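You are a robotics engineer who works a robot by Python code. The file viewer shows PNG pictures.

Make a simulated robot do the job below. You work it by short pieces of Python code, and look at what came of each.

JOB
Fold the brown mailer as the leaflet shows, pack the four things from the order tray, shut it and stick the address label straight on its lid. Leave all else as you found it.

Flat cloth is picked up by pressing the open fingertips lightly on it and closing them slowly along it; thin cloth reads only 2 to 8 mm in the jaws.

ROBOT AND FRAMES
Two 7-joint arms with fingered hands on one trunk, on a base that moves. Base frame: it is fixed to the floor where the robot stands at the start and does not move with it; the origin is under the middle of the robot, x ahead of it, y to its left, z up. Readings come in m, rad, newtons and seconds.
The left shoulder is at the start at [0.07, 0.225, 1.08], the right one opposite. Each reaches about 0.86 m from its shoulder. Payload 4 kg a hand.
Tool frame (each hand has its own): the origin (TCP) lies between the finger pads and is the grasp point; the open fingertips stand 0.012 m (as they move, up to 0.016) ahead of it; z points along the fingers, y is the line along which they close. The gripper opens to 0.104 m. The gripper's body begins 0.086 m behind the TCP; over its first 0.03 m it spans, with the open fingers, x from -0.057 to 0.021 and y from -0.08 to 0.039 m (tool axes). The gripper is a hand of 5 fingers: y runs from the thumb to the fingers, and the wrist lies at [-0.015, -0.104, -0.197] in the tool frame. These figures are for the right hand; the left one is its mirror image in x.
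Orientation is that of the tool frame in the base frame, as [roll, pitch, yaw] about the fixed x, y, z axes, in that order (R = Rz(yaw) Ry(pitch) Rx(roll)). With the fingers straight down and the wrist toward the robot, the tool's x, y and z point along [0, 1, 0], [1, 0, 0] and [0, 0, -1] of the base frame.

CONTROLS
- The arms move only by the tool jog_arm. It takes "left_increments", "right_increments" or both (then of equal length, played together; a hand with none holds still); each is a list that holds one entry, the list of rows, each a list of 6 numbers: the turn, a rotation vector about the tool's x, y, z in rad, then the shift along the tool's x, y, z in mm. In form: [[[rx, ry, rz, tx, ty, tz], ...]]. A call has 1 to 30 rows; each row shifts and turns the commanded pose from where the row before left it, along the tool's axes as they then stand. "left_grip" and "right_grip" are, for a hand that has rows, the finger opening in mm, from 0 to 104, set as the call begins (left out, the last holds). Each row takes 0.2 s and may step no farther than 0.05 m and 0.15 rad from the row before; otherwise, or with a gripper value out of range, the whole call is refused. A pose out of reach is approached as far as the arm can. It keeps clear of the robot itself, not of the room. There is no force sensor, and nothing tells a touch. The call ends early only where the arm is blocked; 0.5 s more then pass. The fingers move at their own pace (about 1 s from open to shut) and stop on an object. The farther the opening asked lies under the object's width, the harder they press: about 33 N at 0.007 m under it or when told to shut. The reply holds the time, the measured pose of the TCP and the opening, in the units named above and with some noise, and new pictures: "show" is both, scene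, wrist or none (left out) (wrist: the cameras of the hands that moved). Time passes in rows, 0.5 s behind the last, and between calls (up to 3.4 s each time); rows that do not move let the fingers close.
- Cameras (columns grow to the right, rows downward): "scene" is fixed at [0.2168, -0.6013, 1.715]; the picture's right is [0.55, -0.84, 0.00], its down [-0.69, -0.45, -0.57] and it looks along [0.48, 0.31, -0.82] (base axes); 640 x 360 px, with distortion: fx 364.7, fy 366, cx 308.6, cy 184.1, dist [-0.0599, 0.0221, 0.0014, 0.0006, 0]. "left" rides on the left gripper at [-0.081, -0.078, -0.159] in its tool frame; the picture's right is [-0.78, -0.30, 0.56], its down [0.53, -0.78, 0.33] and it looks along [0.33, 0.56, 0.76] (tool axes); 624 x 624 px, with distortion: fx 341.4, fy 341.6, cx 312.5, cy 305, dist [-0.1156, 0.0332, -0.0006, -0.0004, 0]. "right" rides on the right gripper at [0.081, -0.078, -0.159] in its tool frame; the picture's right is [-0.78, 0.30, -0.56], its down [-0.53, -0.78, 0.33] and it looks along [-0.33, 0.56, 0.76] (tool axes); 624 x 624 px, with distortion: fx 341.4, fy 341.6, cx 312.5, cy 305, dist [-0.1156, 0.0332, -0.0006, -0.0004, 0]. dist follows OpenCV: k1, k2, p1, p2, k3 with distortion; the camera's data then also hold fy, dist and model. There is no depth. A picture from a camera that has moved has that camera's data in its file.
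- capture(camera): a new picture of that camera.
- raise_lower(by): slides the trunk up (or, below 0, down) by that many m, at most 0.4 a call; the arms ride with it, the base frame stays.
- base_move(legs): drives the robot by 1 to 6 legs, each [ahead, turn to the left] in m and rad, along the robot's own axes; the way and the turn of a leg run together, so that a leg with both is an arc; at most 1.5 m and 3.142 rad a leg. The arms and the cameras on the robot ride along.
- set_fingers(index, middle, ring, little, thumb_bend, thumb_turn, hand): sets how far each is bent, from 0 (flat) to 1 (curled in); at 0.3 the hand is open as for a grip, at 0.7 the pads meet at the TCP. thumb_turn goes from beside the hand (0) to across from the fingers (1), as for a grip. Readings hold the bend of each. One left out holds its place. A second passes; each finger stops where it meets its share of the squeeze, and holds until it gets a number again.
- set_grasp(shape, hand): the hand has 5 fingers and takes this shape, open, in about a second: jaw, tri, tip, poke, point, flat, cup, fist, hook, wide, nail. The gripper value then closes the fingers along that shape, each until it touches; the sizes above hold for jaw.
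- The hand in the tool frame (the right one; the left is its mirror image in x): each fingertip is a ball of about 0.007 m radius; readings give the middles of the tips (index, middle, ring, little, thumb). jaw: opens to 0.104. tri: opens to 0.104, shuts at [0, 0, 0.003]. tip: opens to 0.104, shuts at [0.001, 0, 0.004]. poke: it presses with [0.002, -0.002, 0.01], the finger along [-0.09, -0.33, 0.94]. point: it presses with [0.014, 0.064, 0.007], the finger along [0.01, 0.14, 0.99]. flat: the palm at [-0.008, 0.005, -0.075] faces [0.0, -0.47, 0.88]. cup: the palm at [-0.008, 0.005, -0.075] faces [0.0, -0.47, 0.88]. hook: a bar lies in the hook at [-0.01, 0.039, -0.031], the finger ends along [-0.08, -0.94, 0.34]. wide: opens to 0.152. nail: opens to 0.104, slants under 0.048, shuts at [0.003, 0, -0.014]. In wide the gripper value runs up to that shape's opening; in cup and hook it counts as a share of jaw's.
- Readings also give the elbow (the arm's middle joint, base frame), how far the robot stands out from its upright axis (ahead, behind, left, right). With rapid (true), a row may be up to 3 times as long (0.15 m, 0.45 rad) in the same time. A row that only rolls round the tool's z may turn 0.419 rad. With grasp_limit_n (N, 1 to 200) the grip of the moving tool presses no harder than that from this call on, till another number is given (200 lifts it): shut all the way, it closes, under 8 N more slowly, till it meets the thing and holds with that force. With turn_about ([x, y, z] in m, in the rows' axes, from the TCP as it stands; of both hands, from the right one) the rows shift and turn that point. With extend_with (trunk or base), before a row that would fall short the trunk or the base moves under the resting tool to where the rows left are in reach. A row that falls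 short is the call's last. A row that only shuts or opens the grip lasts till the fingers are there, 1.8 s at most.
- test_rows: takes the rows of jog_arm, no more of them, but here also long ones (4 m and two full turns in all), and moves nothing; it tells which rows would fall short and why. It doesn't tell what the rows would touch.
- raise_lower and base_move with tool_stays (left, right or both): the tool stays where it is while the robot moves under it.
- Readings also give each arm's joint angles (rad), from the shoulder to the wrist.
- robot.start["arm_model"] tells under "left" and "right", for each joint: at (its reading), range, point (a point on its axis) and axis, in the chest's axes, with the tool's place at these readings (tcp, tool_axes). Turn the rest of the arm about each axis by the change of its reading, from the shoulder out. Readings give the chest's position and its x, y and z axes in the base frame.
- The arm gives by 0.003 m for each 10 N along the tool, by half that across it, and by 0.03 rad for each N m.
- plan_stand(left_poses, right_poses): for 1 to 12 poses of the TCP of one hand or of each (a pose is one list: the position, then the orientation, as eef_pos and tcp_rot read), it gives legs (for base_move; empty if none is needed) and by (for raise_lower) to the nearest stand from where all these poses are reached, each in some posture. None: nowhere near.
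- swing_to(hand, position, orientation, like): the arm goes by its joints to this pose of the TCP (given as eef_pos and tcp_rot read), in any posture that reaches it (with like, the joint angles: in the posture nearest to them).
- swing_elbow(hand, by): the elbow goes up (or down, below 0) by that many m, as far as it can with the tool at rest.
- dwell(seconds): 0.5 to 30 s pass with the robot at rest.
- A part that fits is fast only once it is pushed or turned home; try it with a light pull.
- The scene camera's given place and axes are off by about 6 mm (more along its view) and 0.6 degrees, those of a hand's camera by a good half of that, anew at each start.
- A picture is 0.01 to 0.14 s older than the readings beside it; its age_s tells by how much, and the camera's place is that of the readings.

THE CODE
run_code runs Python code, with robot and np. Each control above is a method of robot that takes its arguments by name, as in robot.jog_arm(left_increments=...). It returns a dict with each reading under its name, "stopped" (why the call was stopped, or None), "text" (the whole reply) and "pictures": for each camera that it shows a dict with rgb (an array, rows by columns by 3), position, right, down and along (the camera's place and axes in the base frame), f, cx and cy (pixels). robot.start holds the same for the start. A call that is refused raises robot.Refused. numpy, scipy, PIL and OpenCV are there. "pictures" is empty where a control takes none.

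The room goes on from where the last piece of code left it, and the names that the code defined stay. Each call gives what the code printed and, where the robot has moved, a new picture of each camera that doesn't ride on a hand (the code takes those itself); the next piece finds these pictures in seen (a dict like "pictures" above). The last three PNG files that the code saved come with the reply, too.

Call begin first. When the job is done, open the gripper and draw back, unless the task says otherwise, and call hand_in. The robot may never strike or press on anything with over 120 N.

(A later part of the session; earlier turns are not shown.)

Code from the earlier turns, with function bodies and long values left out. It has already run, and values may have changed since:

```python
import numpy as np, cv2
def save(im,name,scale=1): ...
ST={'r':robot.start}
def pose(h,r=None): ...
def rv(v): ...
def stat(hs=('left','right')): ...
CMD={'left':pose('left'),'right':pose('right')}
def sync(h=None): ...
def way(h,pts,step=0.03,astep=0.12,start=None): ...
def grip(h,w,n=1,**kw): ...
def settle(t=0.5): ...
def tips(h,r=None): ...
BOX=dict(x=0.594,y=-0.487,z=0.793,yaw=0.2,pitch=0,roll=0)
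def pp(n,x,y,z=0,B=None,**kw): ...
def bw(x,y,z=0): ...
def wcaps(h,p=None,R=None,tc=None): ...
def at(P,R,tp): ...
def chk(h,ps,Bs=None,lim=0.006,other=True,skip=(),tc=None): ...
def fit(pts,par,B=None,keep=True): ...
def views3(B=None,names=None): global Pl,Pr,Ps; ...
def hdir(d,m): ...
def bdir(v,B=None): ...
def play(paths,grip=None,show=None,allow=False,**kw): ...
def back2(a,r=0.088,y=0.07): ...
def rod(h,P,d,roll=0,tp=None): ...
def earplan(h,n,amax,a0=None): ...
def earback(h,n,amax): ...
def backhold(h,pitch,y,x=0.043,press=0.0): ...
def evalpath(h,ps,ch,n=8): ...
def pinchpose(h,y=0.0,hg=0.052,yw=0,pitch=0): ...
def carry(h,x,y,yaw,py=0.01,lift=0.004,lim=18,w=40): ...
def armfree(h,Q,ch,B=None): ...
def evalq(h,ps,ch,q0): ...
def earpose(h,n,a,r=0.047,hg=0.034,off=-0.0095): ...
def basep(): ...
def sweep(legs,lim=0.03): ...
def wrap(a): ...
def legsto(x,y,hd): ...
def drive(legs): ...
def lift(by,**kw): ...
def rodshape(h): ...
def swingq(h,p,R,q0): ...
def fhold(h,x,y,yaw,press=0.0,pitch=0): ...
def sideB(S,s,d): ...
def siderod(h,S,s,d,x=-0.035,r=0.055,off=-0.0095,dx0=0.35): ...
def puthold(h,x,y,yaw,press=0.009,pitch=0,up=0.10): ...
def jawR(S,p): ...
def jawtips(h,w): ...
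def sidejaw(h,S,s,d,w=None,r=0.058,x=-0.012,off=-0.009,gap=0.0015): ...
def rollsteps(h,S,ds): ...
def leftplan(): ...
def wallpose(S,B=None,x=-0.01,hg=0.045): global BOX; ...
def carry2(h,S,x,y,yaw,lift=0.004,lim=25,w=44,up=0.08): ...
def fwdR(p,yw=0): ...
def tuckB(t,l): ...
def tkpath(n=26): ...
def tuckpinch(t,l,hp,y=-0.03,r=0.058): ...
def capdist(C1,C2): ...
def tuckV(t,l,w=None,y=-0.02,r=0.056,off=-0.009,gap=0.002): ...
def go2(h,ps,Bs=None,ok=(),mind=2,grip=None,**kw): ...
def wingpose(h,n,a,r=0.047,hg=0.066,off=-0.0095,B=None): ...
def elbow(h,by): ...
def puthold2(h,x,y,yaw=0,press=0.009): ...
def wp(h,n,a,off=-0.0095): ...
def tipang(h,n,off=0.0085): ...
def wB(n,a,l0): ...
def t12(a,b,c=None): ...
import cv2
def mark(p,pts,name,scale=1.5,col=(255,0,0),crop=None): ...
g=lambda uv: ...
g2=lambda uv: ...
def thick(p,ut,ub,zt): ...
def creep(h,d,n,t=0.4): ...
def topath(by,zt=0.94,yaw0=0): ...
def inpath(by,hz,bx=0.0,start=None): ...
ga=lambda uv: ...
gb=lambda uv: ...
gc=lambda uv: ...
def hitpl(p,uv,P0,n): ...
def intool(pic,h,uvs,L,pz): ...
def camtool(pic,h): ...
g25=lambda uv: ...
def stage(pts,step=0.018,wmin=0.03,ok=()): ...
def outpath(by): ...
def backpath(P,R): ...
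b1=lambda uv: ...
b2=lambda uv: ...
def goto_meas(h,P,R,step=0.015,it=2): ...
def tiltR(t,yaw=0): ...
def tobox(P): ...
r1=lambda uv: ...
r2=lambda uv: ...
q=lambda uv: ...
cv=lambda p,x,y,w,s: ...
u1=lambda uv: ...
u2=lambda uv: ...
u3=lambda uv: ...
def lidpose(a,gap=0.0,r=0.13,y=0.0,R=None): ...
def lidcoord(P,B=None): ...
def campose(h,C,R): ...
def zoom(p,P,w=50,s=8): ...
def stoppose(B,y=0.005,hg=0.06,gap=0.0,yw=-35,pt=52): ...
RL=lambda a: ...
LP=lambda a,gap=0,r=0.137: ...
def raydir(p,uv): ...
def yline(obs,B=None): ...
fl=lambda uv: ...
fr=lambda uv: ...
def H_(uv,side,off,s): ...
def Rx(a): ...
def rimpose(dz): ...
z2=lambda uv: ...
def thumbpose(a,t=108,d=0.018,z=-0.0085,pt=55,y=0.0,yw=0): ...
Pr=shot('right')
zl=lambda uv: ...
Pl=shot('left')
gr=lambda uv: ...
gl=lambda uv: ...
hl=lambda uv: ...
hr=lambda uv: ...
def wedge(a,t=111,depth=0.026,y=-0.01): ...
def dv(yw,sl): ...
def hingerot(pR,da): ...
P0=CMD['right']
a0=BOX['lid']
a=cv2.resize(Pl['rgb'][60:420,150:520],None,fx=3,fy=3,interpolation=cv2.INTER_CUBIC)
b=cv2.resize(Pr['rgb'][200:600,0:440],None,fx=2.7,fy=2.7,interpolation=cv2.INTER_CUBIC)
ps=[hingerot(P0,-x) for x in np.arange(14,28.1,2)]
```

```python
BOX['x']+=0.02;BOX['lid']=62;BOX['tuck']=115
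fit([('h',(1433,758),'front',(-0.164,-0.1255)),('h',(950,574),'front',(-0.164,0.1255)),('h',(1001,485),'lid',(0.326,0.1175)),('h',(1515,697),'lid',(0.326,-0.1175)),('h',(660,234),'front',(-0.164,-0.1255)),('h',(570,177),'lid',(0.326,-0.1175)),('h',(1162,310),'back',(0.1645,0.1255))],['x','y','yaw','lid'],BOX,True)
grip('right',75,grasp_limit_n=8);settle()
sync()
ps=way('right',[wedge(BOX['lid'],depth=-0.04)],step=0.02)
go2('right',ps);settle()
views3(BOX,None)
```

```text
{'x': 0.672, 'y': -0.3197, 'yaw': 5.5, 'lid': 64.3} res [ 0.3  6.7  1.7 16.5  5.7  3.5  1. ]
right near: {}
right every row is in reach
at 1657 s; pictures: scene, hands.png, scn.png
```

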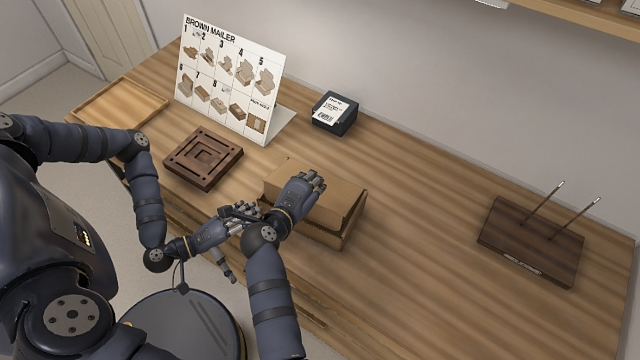

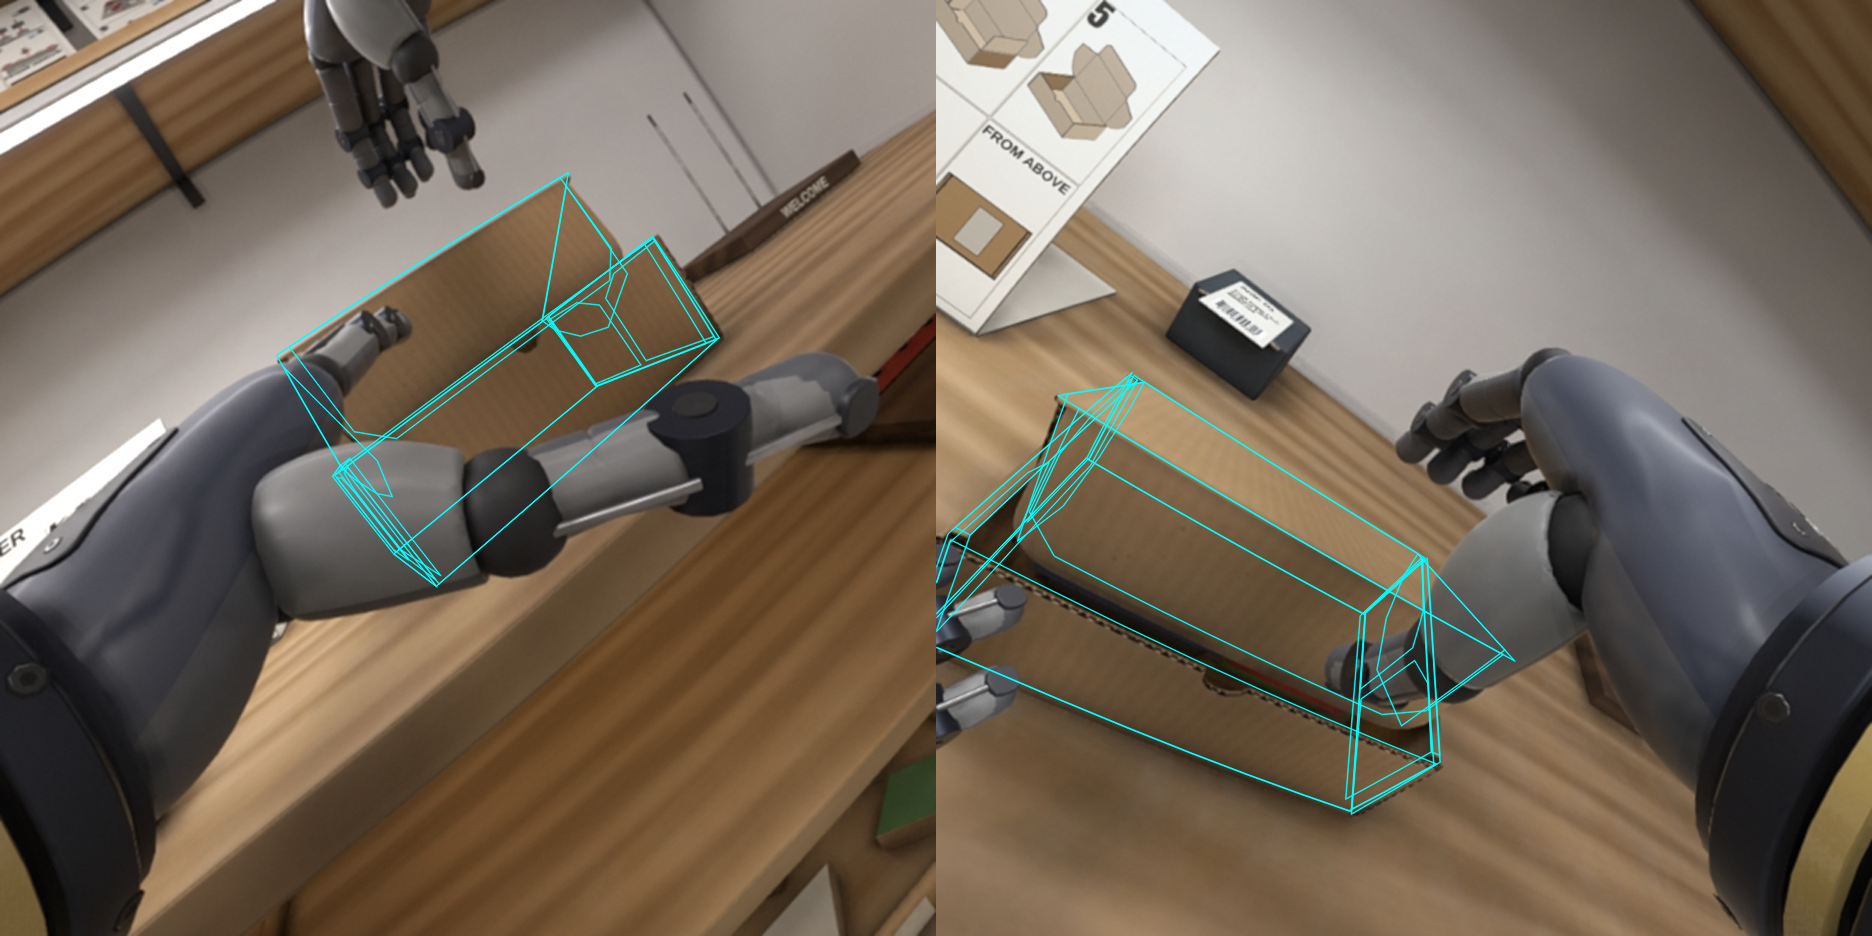

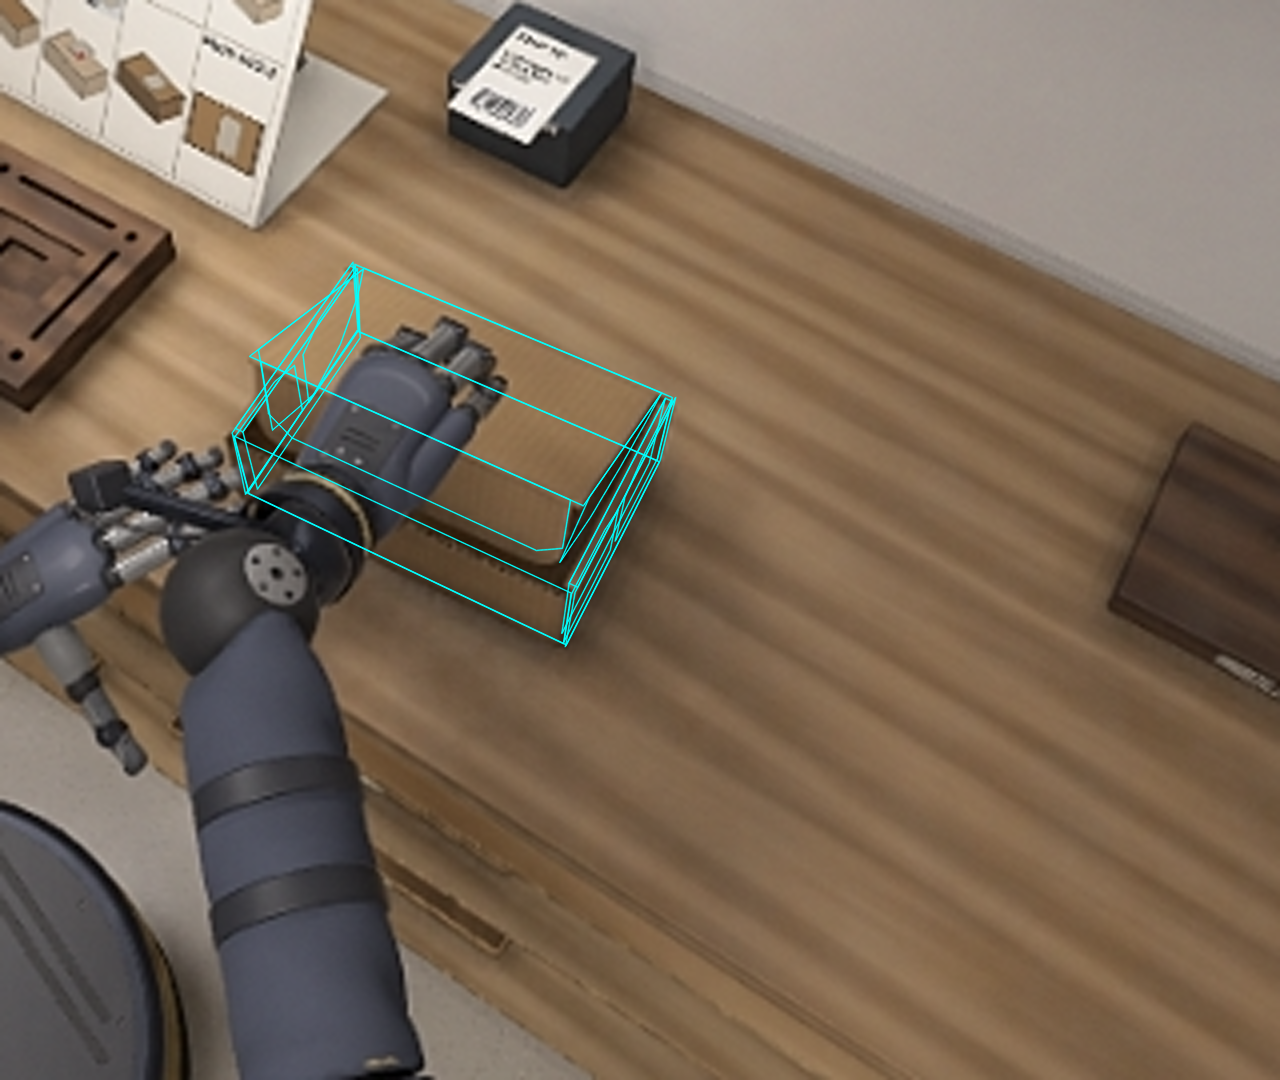

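```python
BOX['x']-=0.001;BOX['front']=87;BOX['tuck']=110;BOX['lid']=64.8
FT=np.array(ST['r']['left_fingertips']);MID=(FT[1]+FT[2])/2
def flat(x,y,h,sl,yw=-33):
    d=dv(yw,sl);p,R=rod('left',bw(x,y,h),d,0,MID)
    # roll so that middle and ring tips are level
    e=R@(FT[2]-FT[1]);ang=np.arcsin(e[2]/np.linalg.norm(e));R=rv(-bdir(d)*ang)@R
    return at(bw(x,y,h),R,MID)
p,R=flat(-0.078,0.035,0.0915,-8)
print(np.round([tobox(p+R@t) for t in FT],4))
print(chk('left',[(p,R)],[BOX],lim=0.02))
sync()
ps=way('left',[flat(-0.11,0.05,0.112,-8),flat(-0.080,0.035,0.101,-8)],step=0.015)
go2('left',ps);settle()
print(np.round([tobox(t) for t in tips('left')],4));stat()
views3(BOX,None)
```

```text
[[-0.1014  0.0096  0.0908]
 [-0.0796  0.0235  0.0915]
 [-0.0764  0.0465  0.0915]
 [-0.084   0.0778  0.0954]
 [-0.262   0.0089  0.0493]]
left near: {'front': ('f12', 2, 0), 'tuck': ('f22', -1, 0)}
{'front': ('f12', 2, 0), 'tuck': ('f22', -1, 0)}
left near: {'front': ('f12', 11, 5), 'tuck': ('f22', 2, 5)}
left every row is in reach
[[-0.1049  0.0086  0.0987]
 [-0.083   0.0223  0.0995]
 [-0.0796  0.0454  0.0995]
 [-0.087   0.0767  0.1036]
 [-0.2655  0.0091  0.0573]]
left [ 0.5105 -0.2755  0.8215] [ 2.603 -0.028  1.081] w 0.1506 q [ 0.785  0.127 -1.747  1.772 -0.435 -1.543  1.604] elb [0.4772, 0.1071, 0.973]
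right [ 0.5912 -0.3371  0.9837] [2.631 0.001 1.664] w 0.0765 q [ 0.909  1.033 -1.197  2.222  0.227 -0.833  1.112] elb [0.1799, -0.5855, 1.1042]
t 1659.7 base [0.1161, -0.0429, -0.297] chest [0.1166, -0.0432, 1.2113]
at 1660 s; pictures: scene, hands.png, scn.png
```

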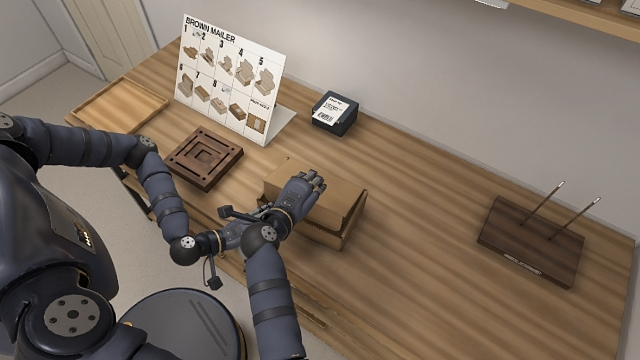

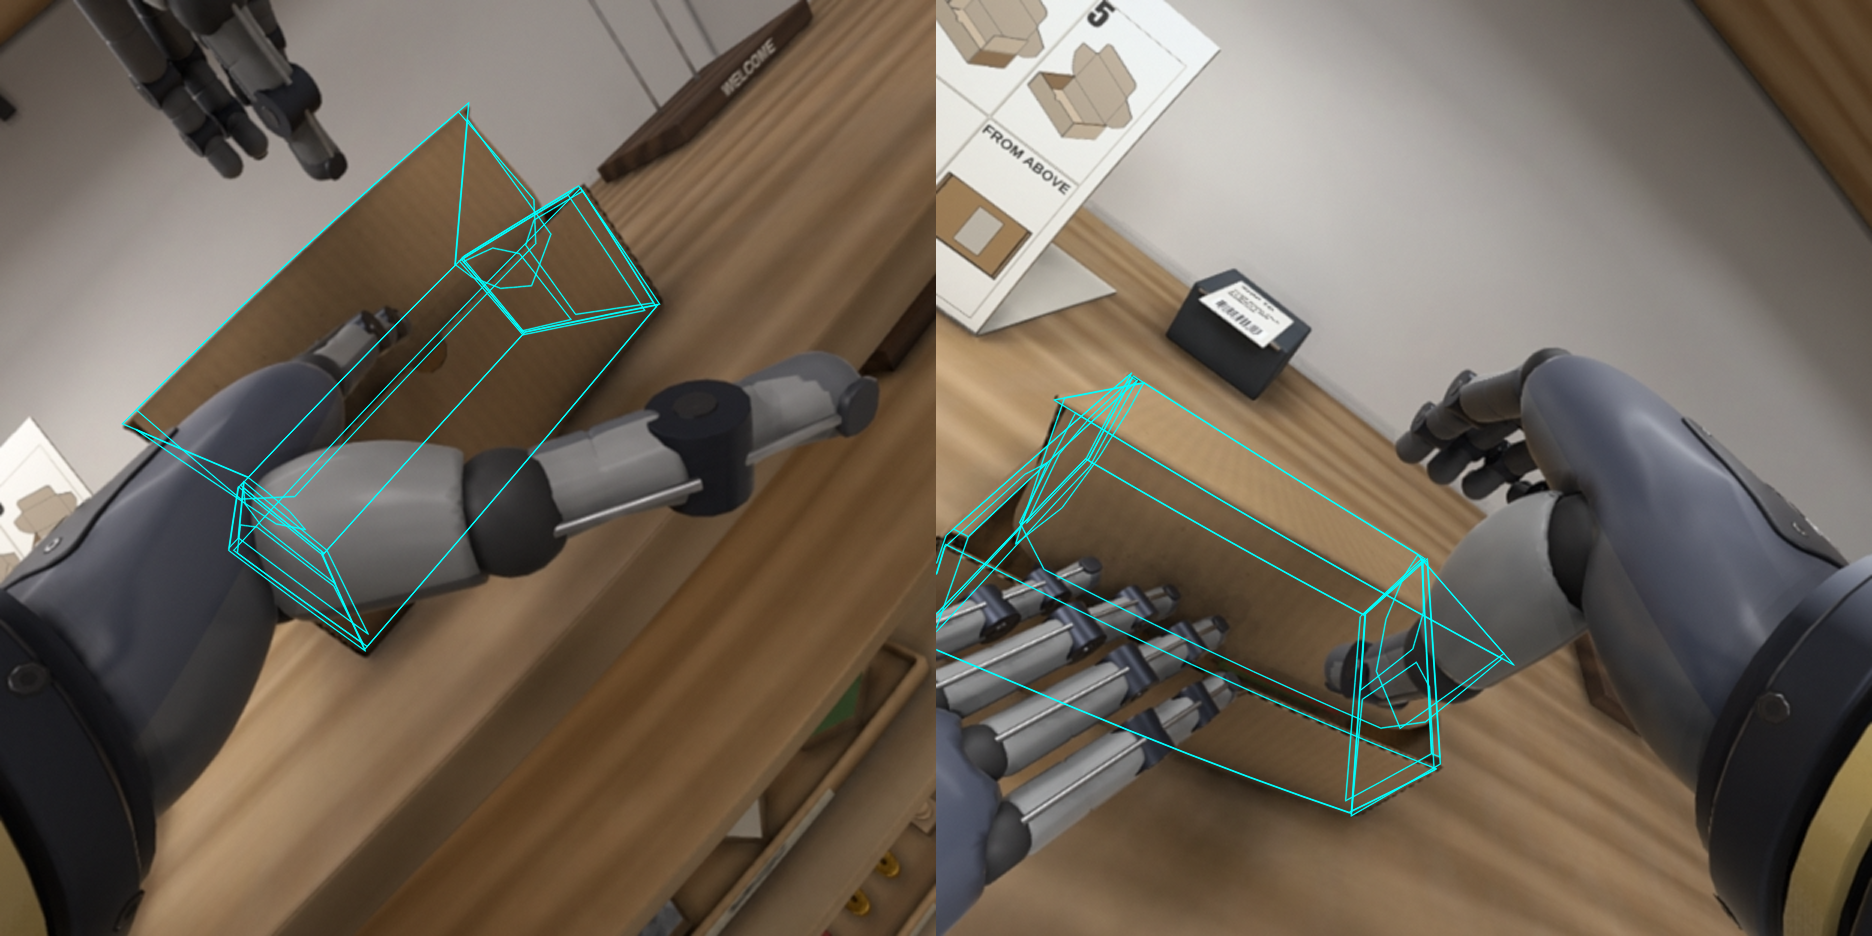

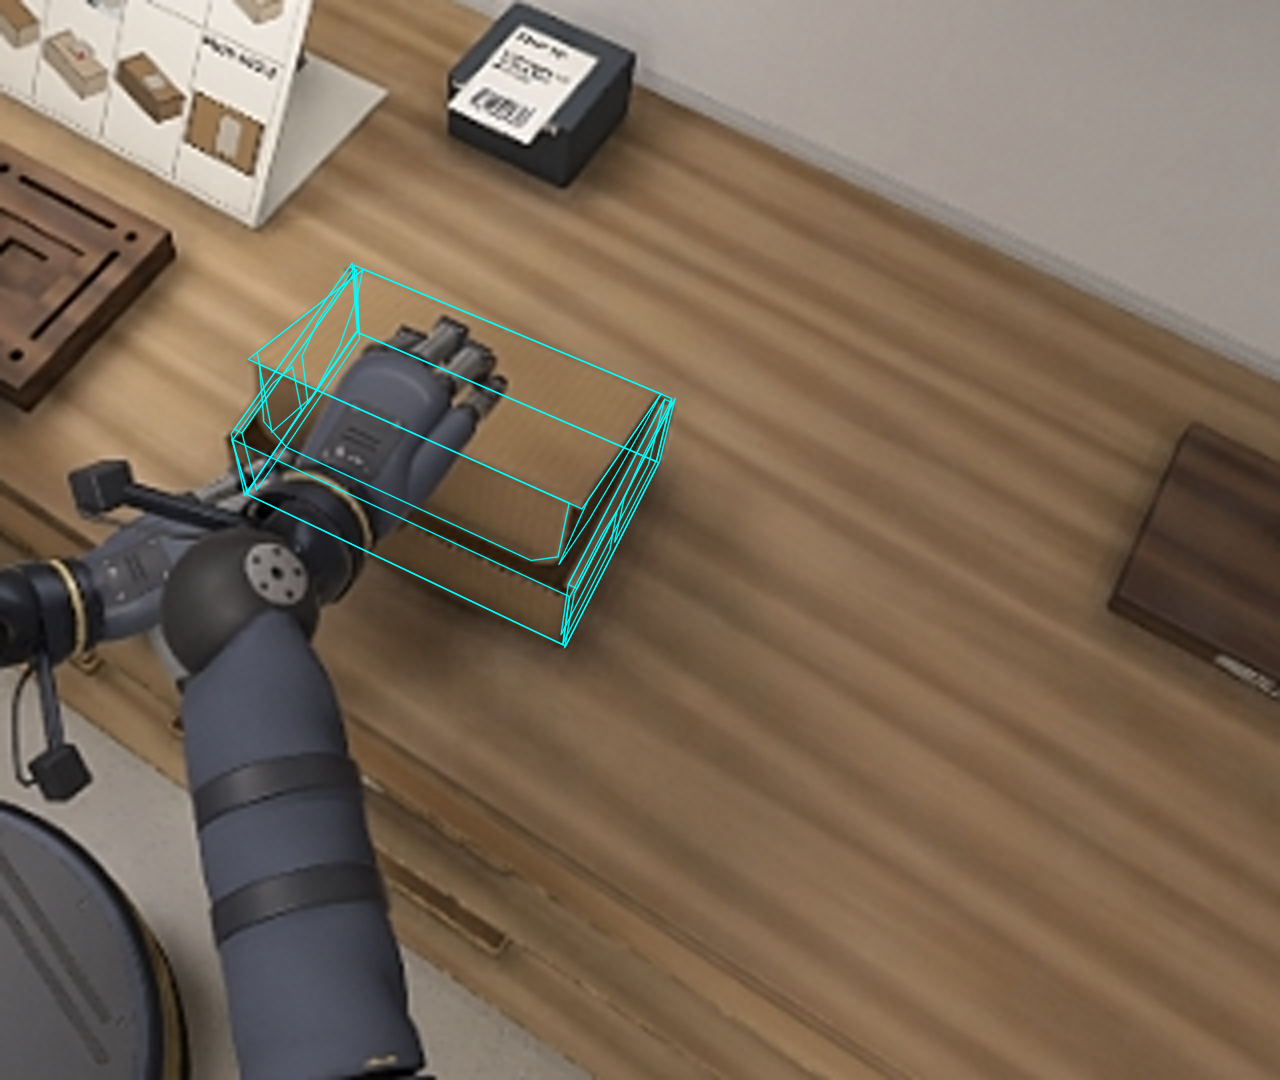

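```python
play({'left':[(CMD['left'][0]+bdir([0.002,0,-0.005]),CMD['left'][1])]});settle()
def crp(h,d,n):
    for k in range(n):
        p,R=CMD[h];play({h:[(p+np.array(d),R)]});settle(0.5)
        T=np.array([tobox(t) for t in tips(h)]);print('err',np.round((pose(h)[0]-CMD[h][0])*1000,1),'tiph',np.round(T[:4,2],4),'x',np.round(T[:4,0],4),'ft',np.round(np.array(ST['r'][h+'_fingertips'])[1:3,1:].ravel(),4))
crp('left',[0,0,-0.0015],5)
```

```text
err [-0.4 -1.3 -1.1] tiph [0.0925 0.0933 0.093  0.0974] x [-0.1022 -0.0804 -0.0772 -0.0844] ft [ 0.1057 -0.0192  0.097  -0.0234]
err [-1.  -0.5 -0.2] tiph [0.0919 0.0927 0.0924 0.0968] x [-0.1027 -0.0809 -0.0777 -0.0849] ft [ 0.1057 -0.0192  0.097  -0.0234]
err [-0.1  0.4  0.1] tiph [0.0906 0.0914 0.0916 0.0955] x [-0.1018 -0.0799 -0.0754 -0.0838] ft [ 0.1057 -0.0192  0.0975 -0.0236]
err [0.5 0.1 0. ] tiph [0.0892 0.0901 0.0927 0.0942] x [-0.1012 -0.0795 -0.0758 -0.0836] ft [ 0.1057 -0.0192  0.0985 -0.0259]
err [-0.7  0.7  0.1] tiph [0.0876 0.0884 0.0892 0.0925] x [-0.1021 -0.0803 -0.0756 -0.0845] ft [ 0.1057 -0.0192  0.0977 -0.0241]
at 1667 s; pictures: scene
```

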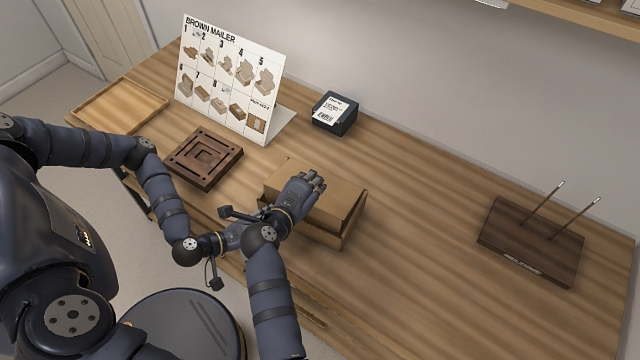

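```python
views3(BOX,None)
print(np.round(ST['r']['left_fingertips'],4))
```

```text
[[-0.0123  0.0965 -0.0245]
 [ 0.0112  0.1057 -0.0192]
 [ 0.0341  0.0977 -0.0241]
 [ 0.0544  0.0785 -0.0388]
 [-0.1019 -0.0386 -0.0599]]
at 1667 s; pictures: hands.png, scn.png
```

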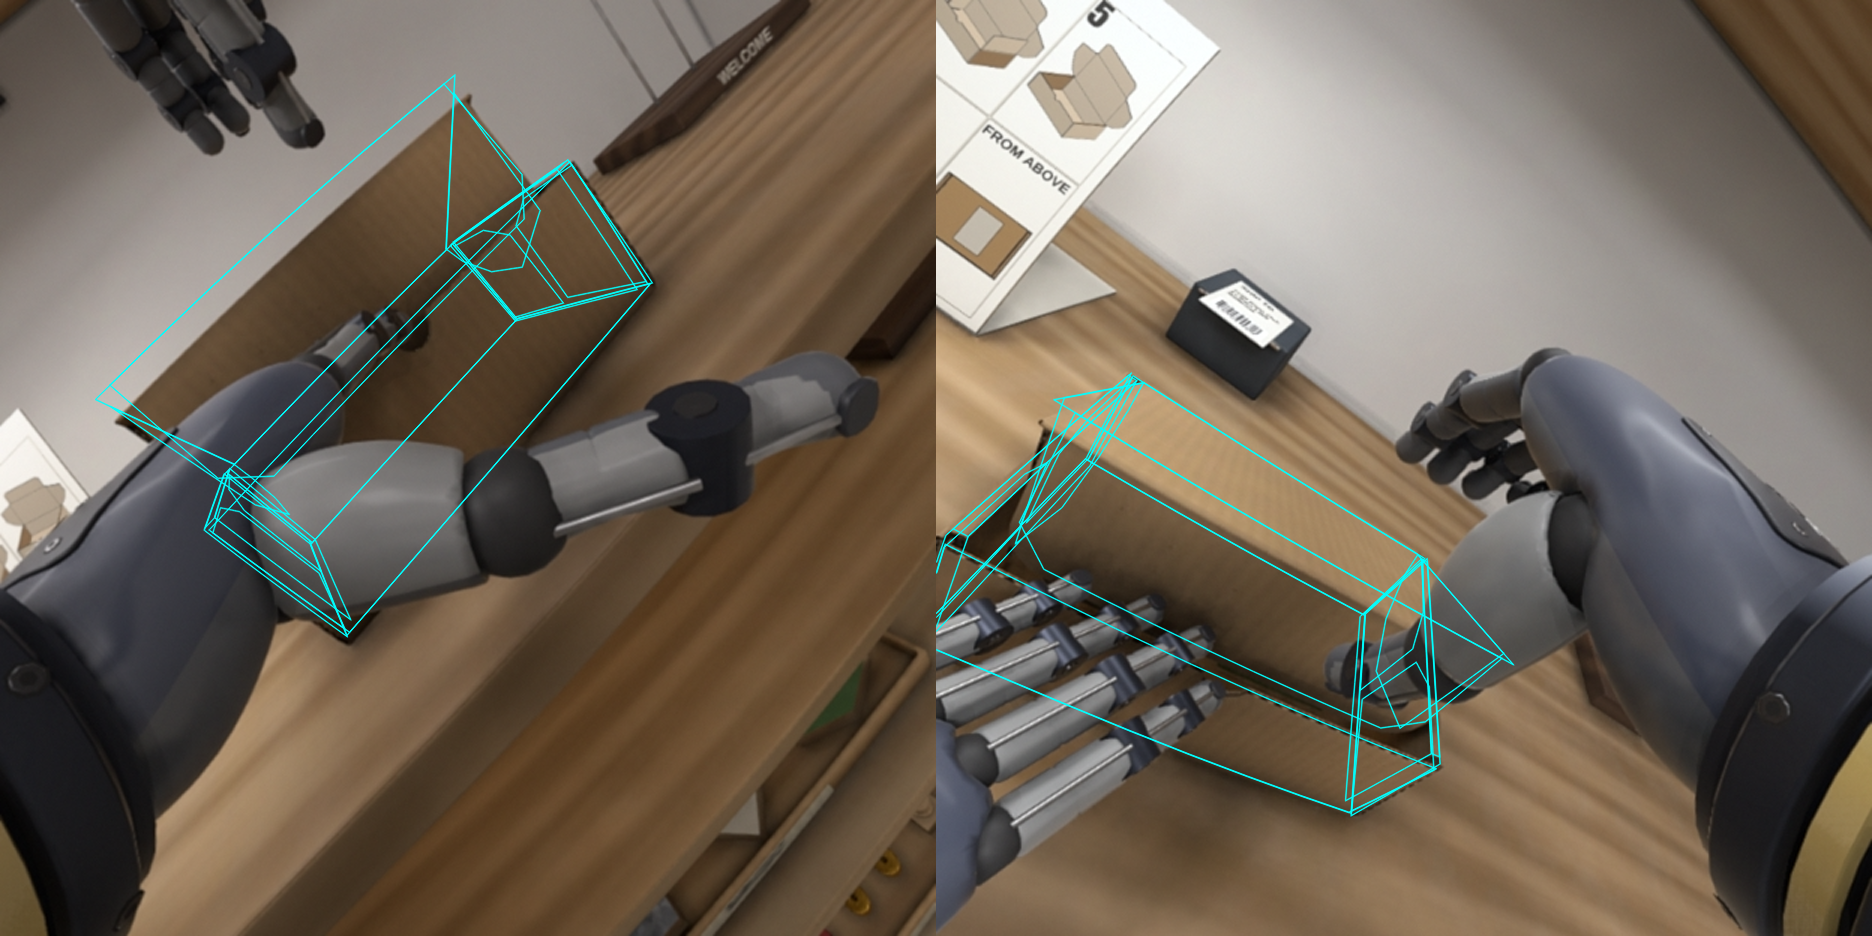

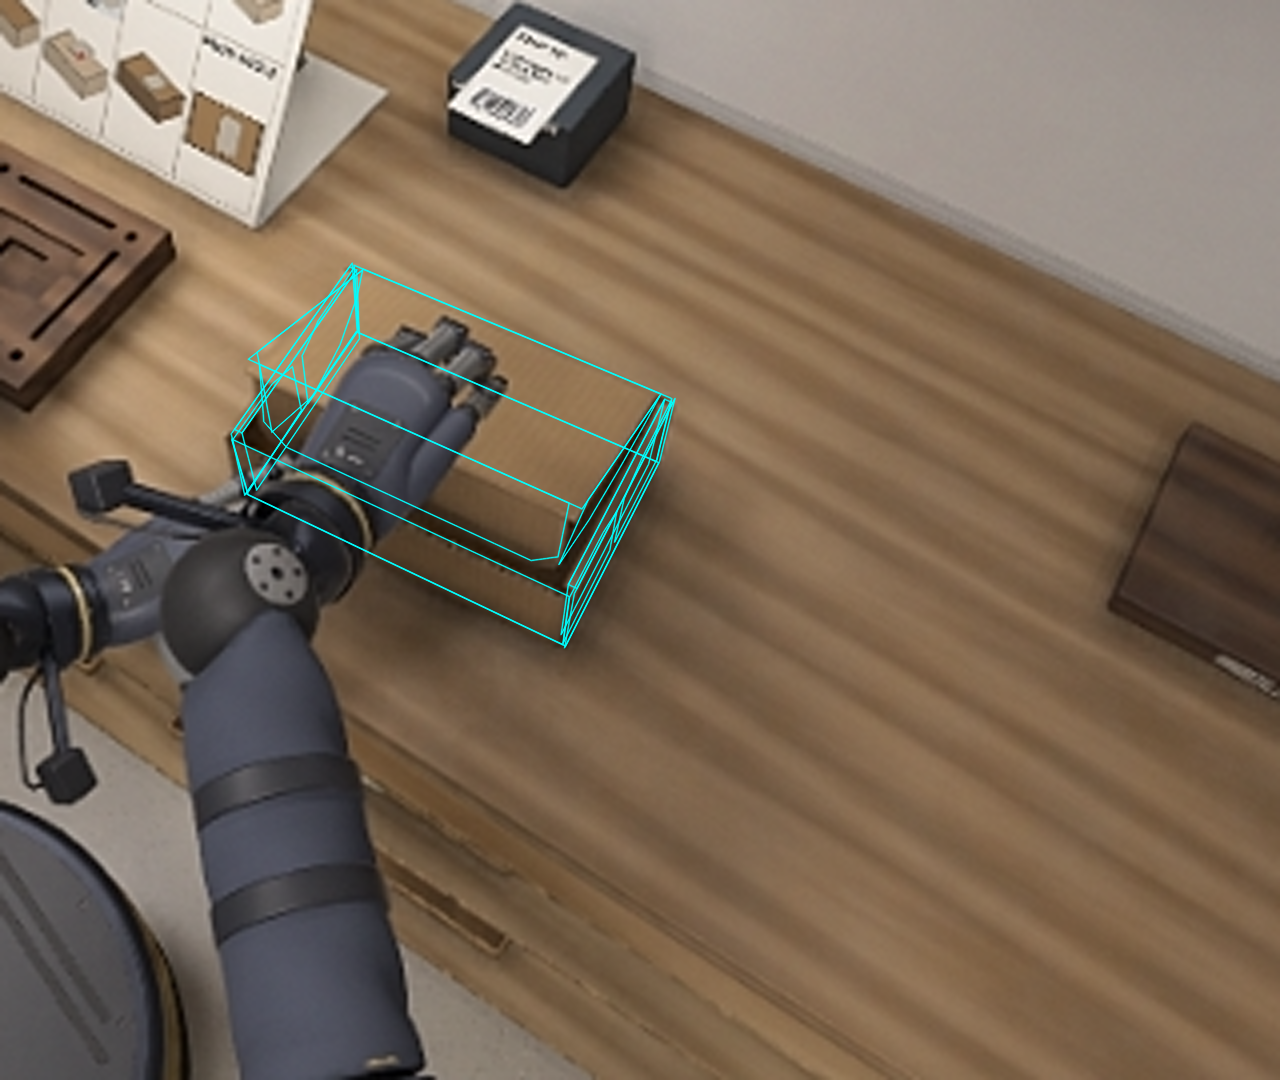

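```python
fit([('h',(470,96),'lid',(0.326,-0.1175)),('h',(115,423),'lid',(0.326,0.1175)),('h',(1041,424),'lid',(0.326,0.1175))],['lid'],BOX,True)
a0=BOX['lid'];BOX['tuck']=113
sync()
grip('right',62);settle()
ps=way('right',[wedge(a0,t=118,depth=-0.02,y=-0.022),wedge(a0,t=118,depth=0.031,y=-0.022)],step=0.012)
print(min(capdist(wcaps('right',*q),wcaps('left',*pose('left'))) for q in ps))
go2('right',ps,mind=0);settle()
print(np.round([tobox(t) for t in tips('right')],3))
grip('right',10,grasp_limit_n=7);settle(1.0)
print(ST['r']['right_gripper_width'],np.round([tobox(t) for t in tips('right')],3))
views3(BOX,None)
```

```text
{'lid': 68.9} res [5.8 4.5 3. ]
0.01672920591358626
right near: {'front': ('t2', 4, 7), 'tuck': ('t2', 5, 7), 'other': ('t1', 7, 7), 'lid': ('f12', 8, 7)}
right every row is in reach
[[-0.019 -0.016  0.14 ]
 [-0.018 -0.033  0.14 ]
 [-0.019 -0.05   0.143]
 [-0.026 -0.065  0.153]
 [-0.08  -0.022  0.094]]
0.0308 [[-0.032 -0.016  0.131]
 [-0.032 -0.034  0.13 ]
 [-0.036 -0.05   0.133]
 [-0.044 -0.065  0.141]
 [-0.07  -0.023  0.103]]
at 1674 s; pictures: scene, hands.png, scn.png
```

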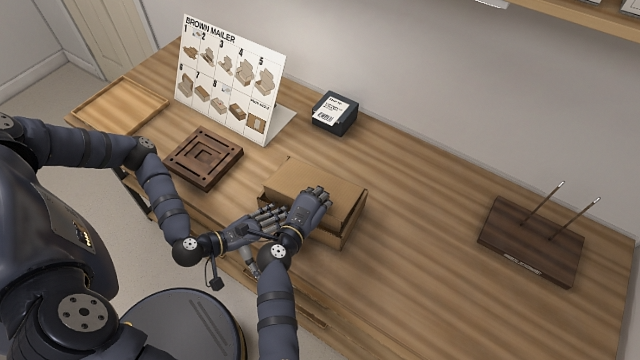

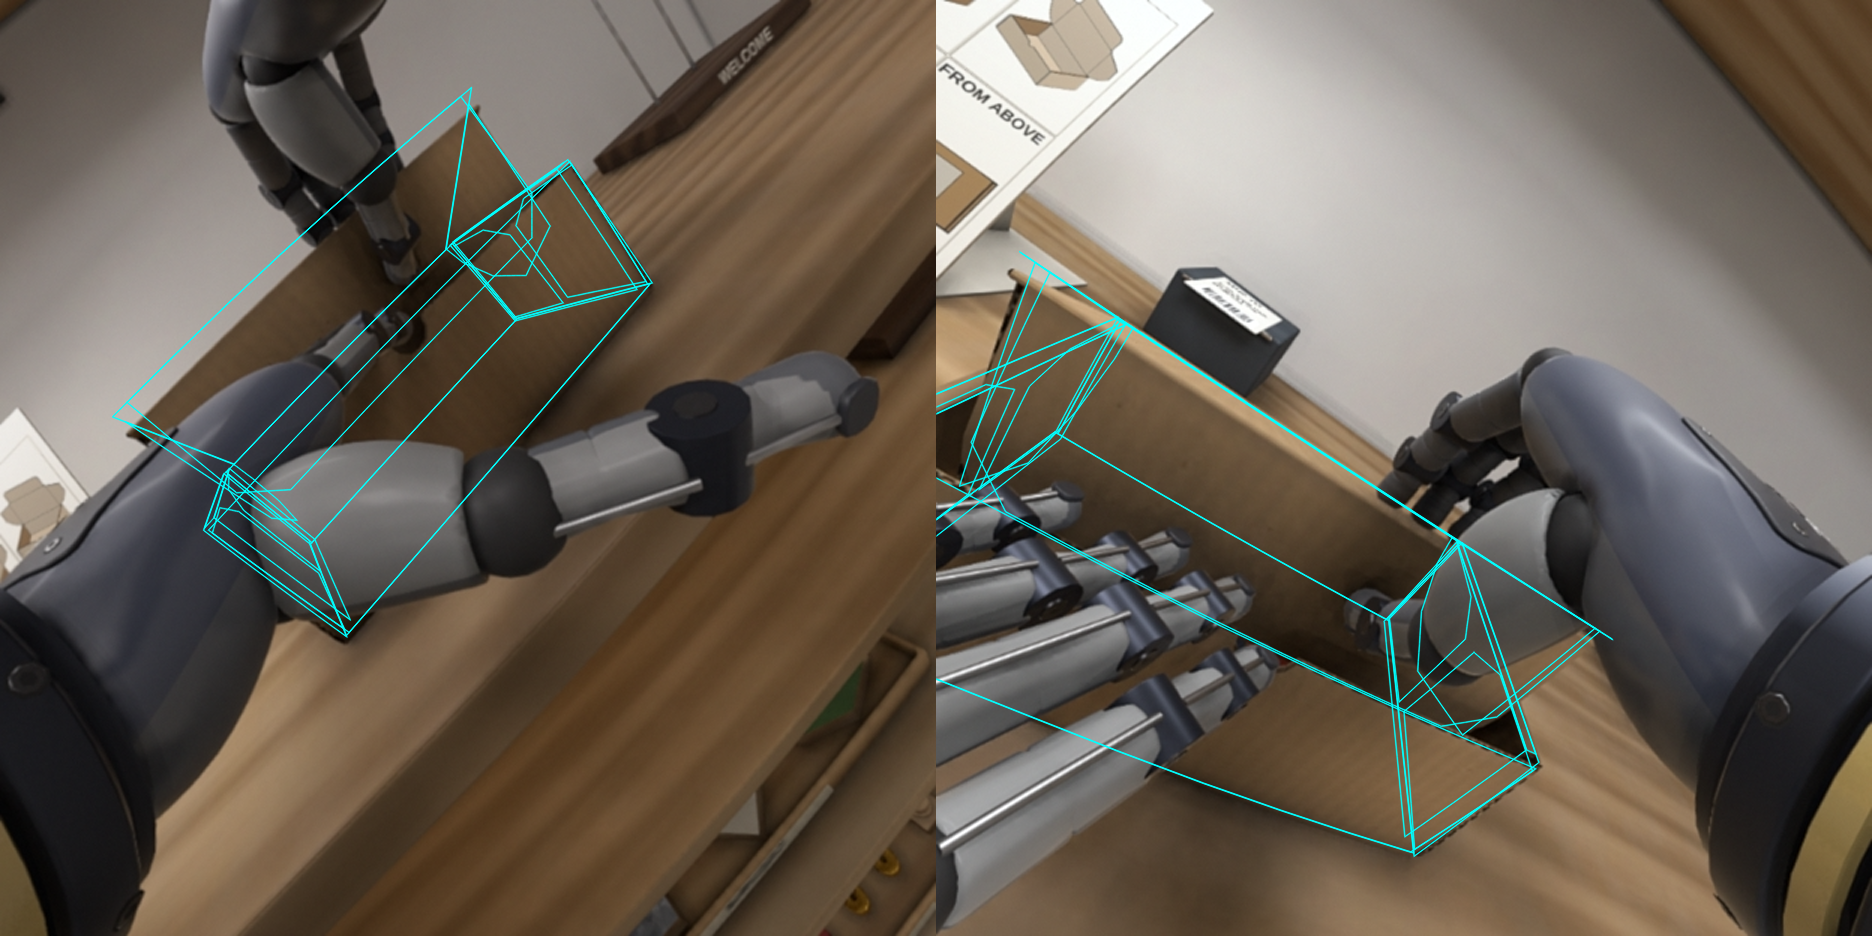

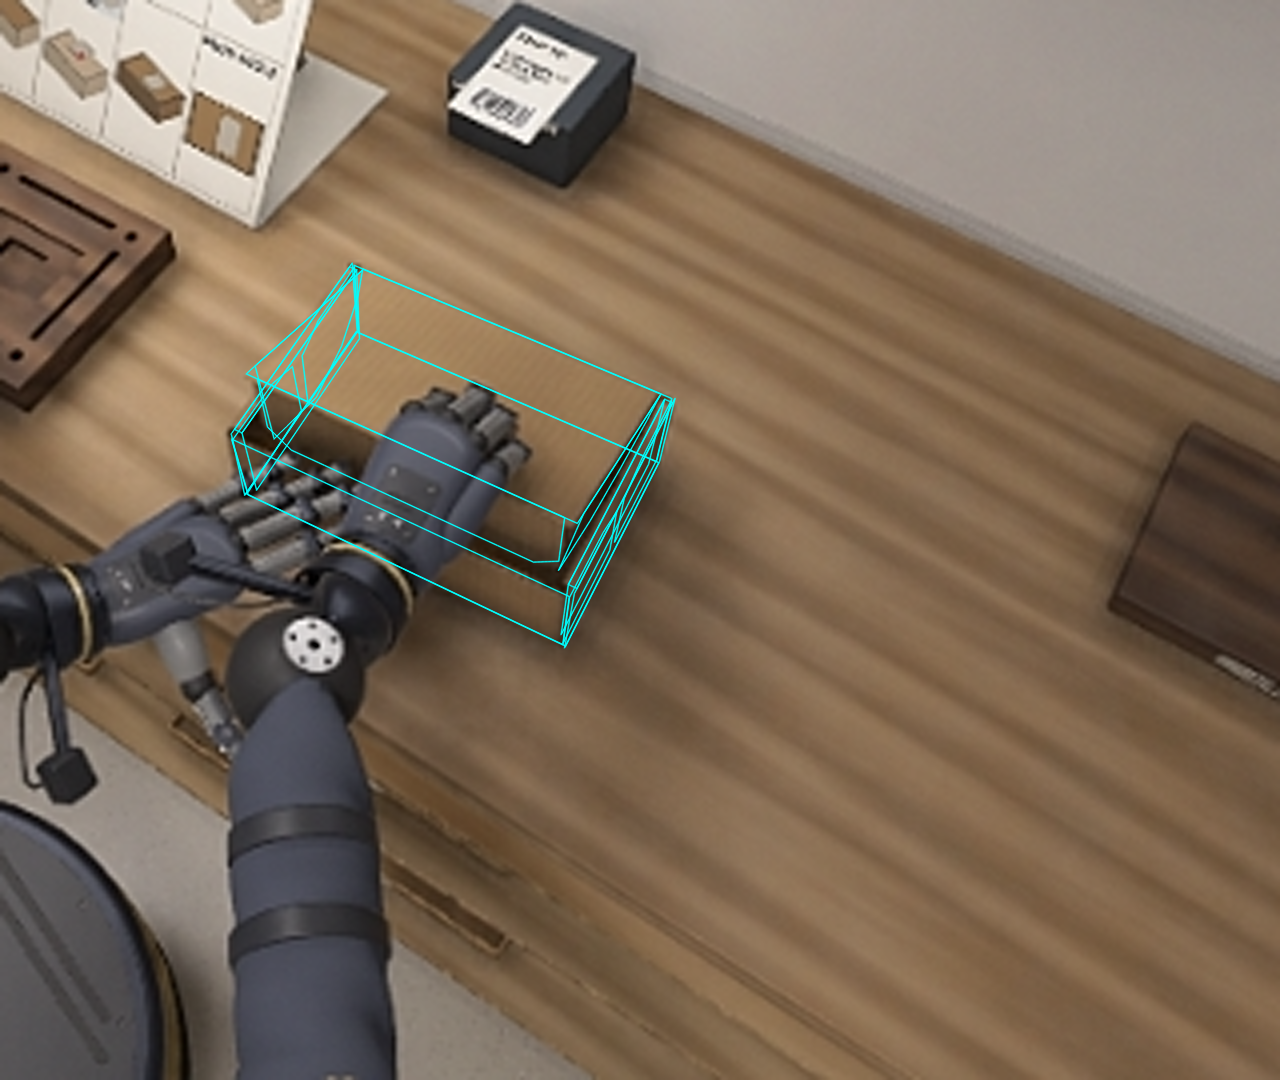

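```python
fit([('h',(479,106),'lid',(0.326,-0.1175)),('h',(126,434),'lid',(0.326,0.1175)),('h',(1009,271),'lid',(0.326,0.1175))],['lid'],BOX,True)
a0=BOX['lid'];P0=CMD['right']
ps=[hingerot(P0,-x) for x in np.arange(1.5,24.1,1.5)]
go2('right',ps,ok=('lid','tuck','front','other'));settle()
print(ST['r']['right_gripper_width'])
views3(dict(BOX,lid=a0-24,tuck=118),None)
```

```text
{'lid': 71.1} res [7.6 5.7 2.8]
right near: {'lid': ('t2', -8, 7), 'tuck': ('t2', -8, 0)}
right every row is in reach
0.0183
at 1678 s; pictures: scene, hands.png, scn.png
```

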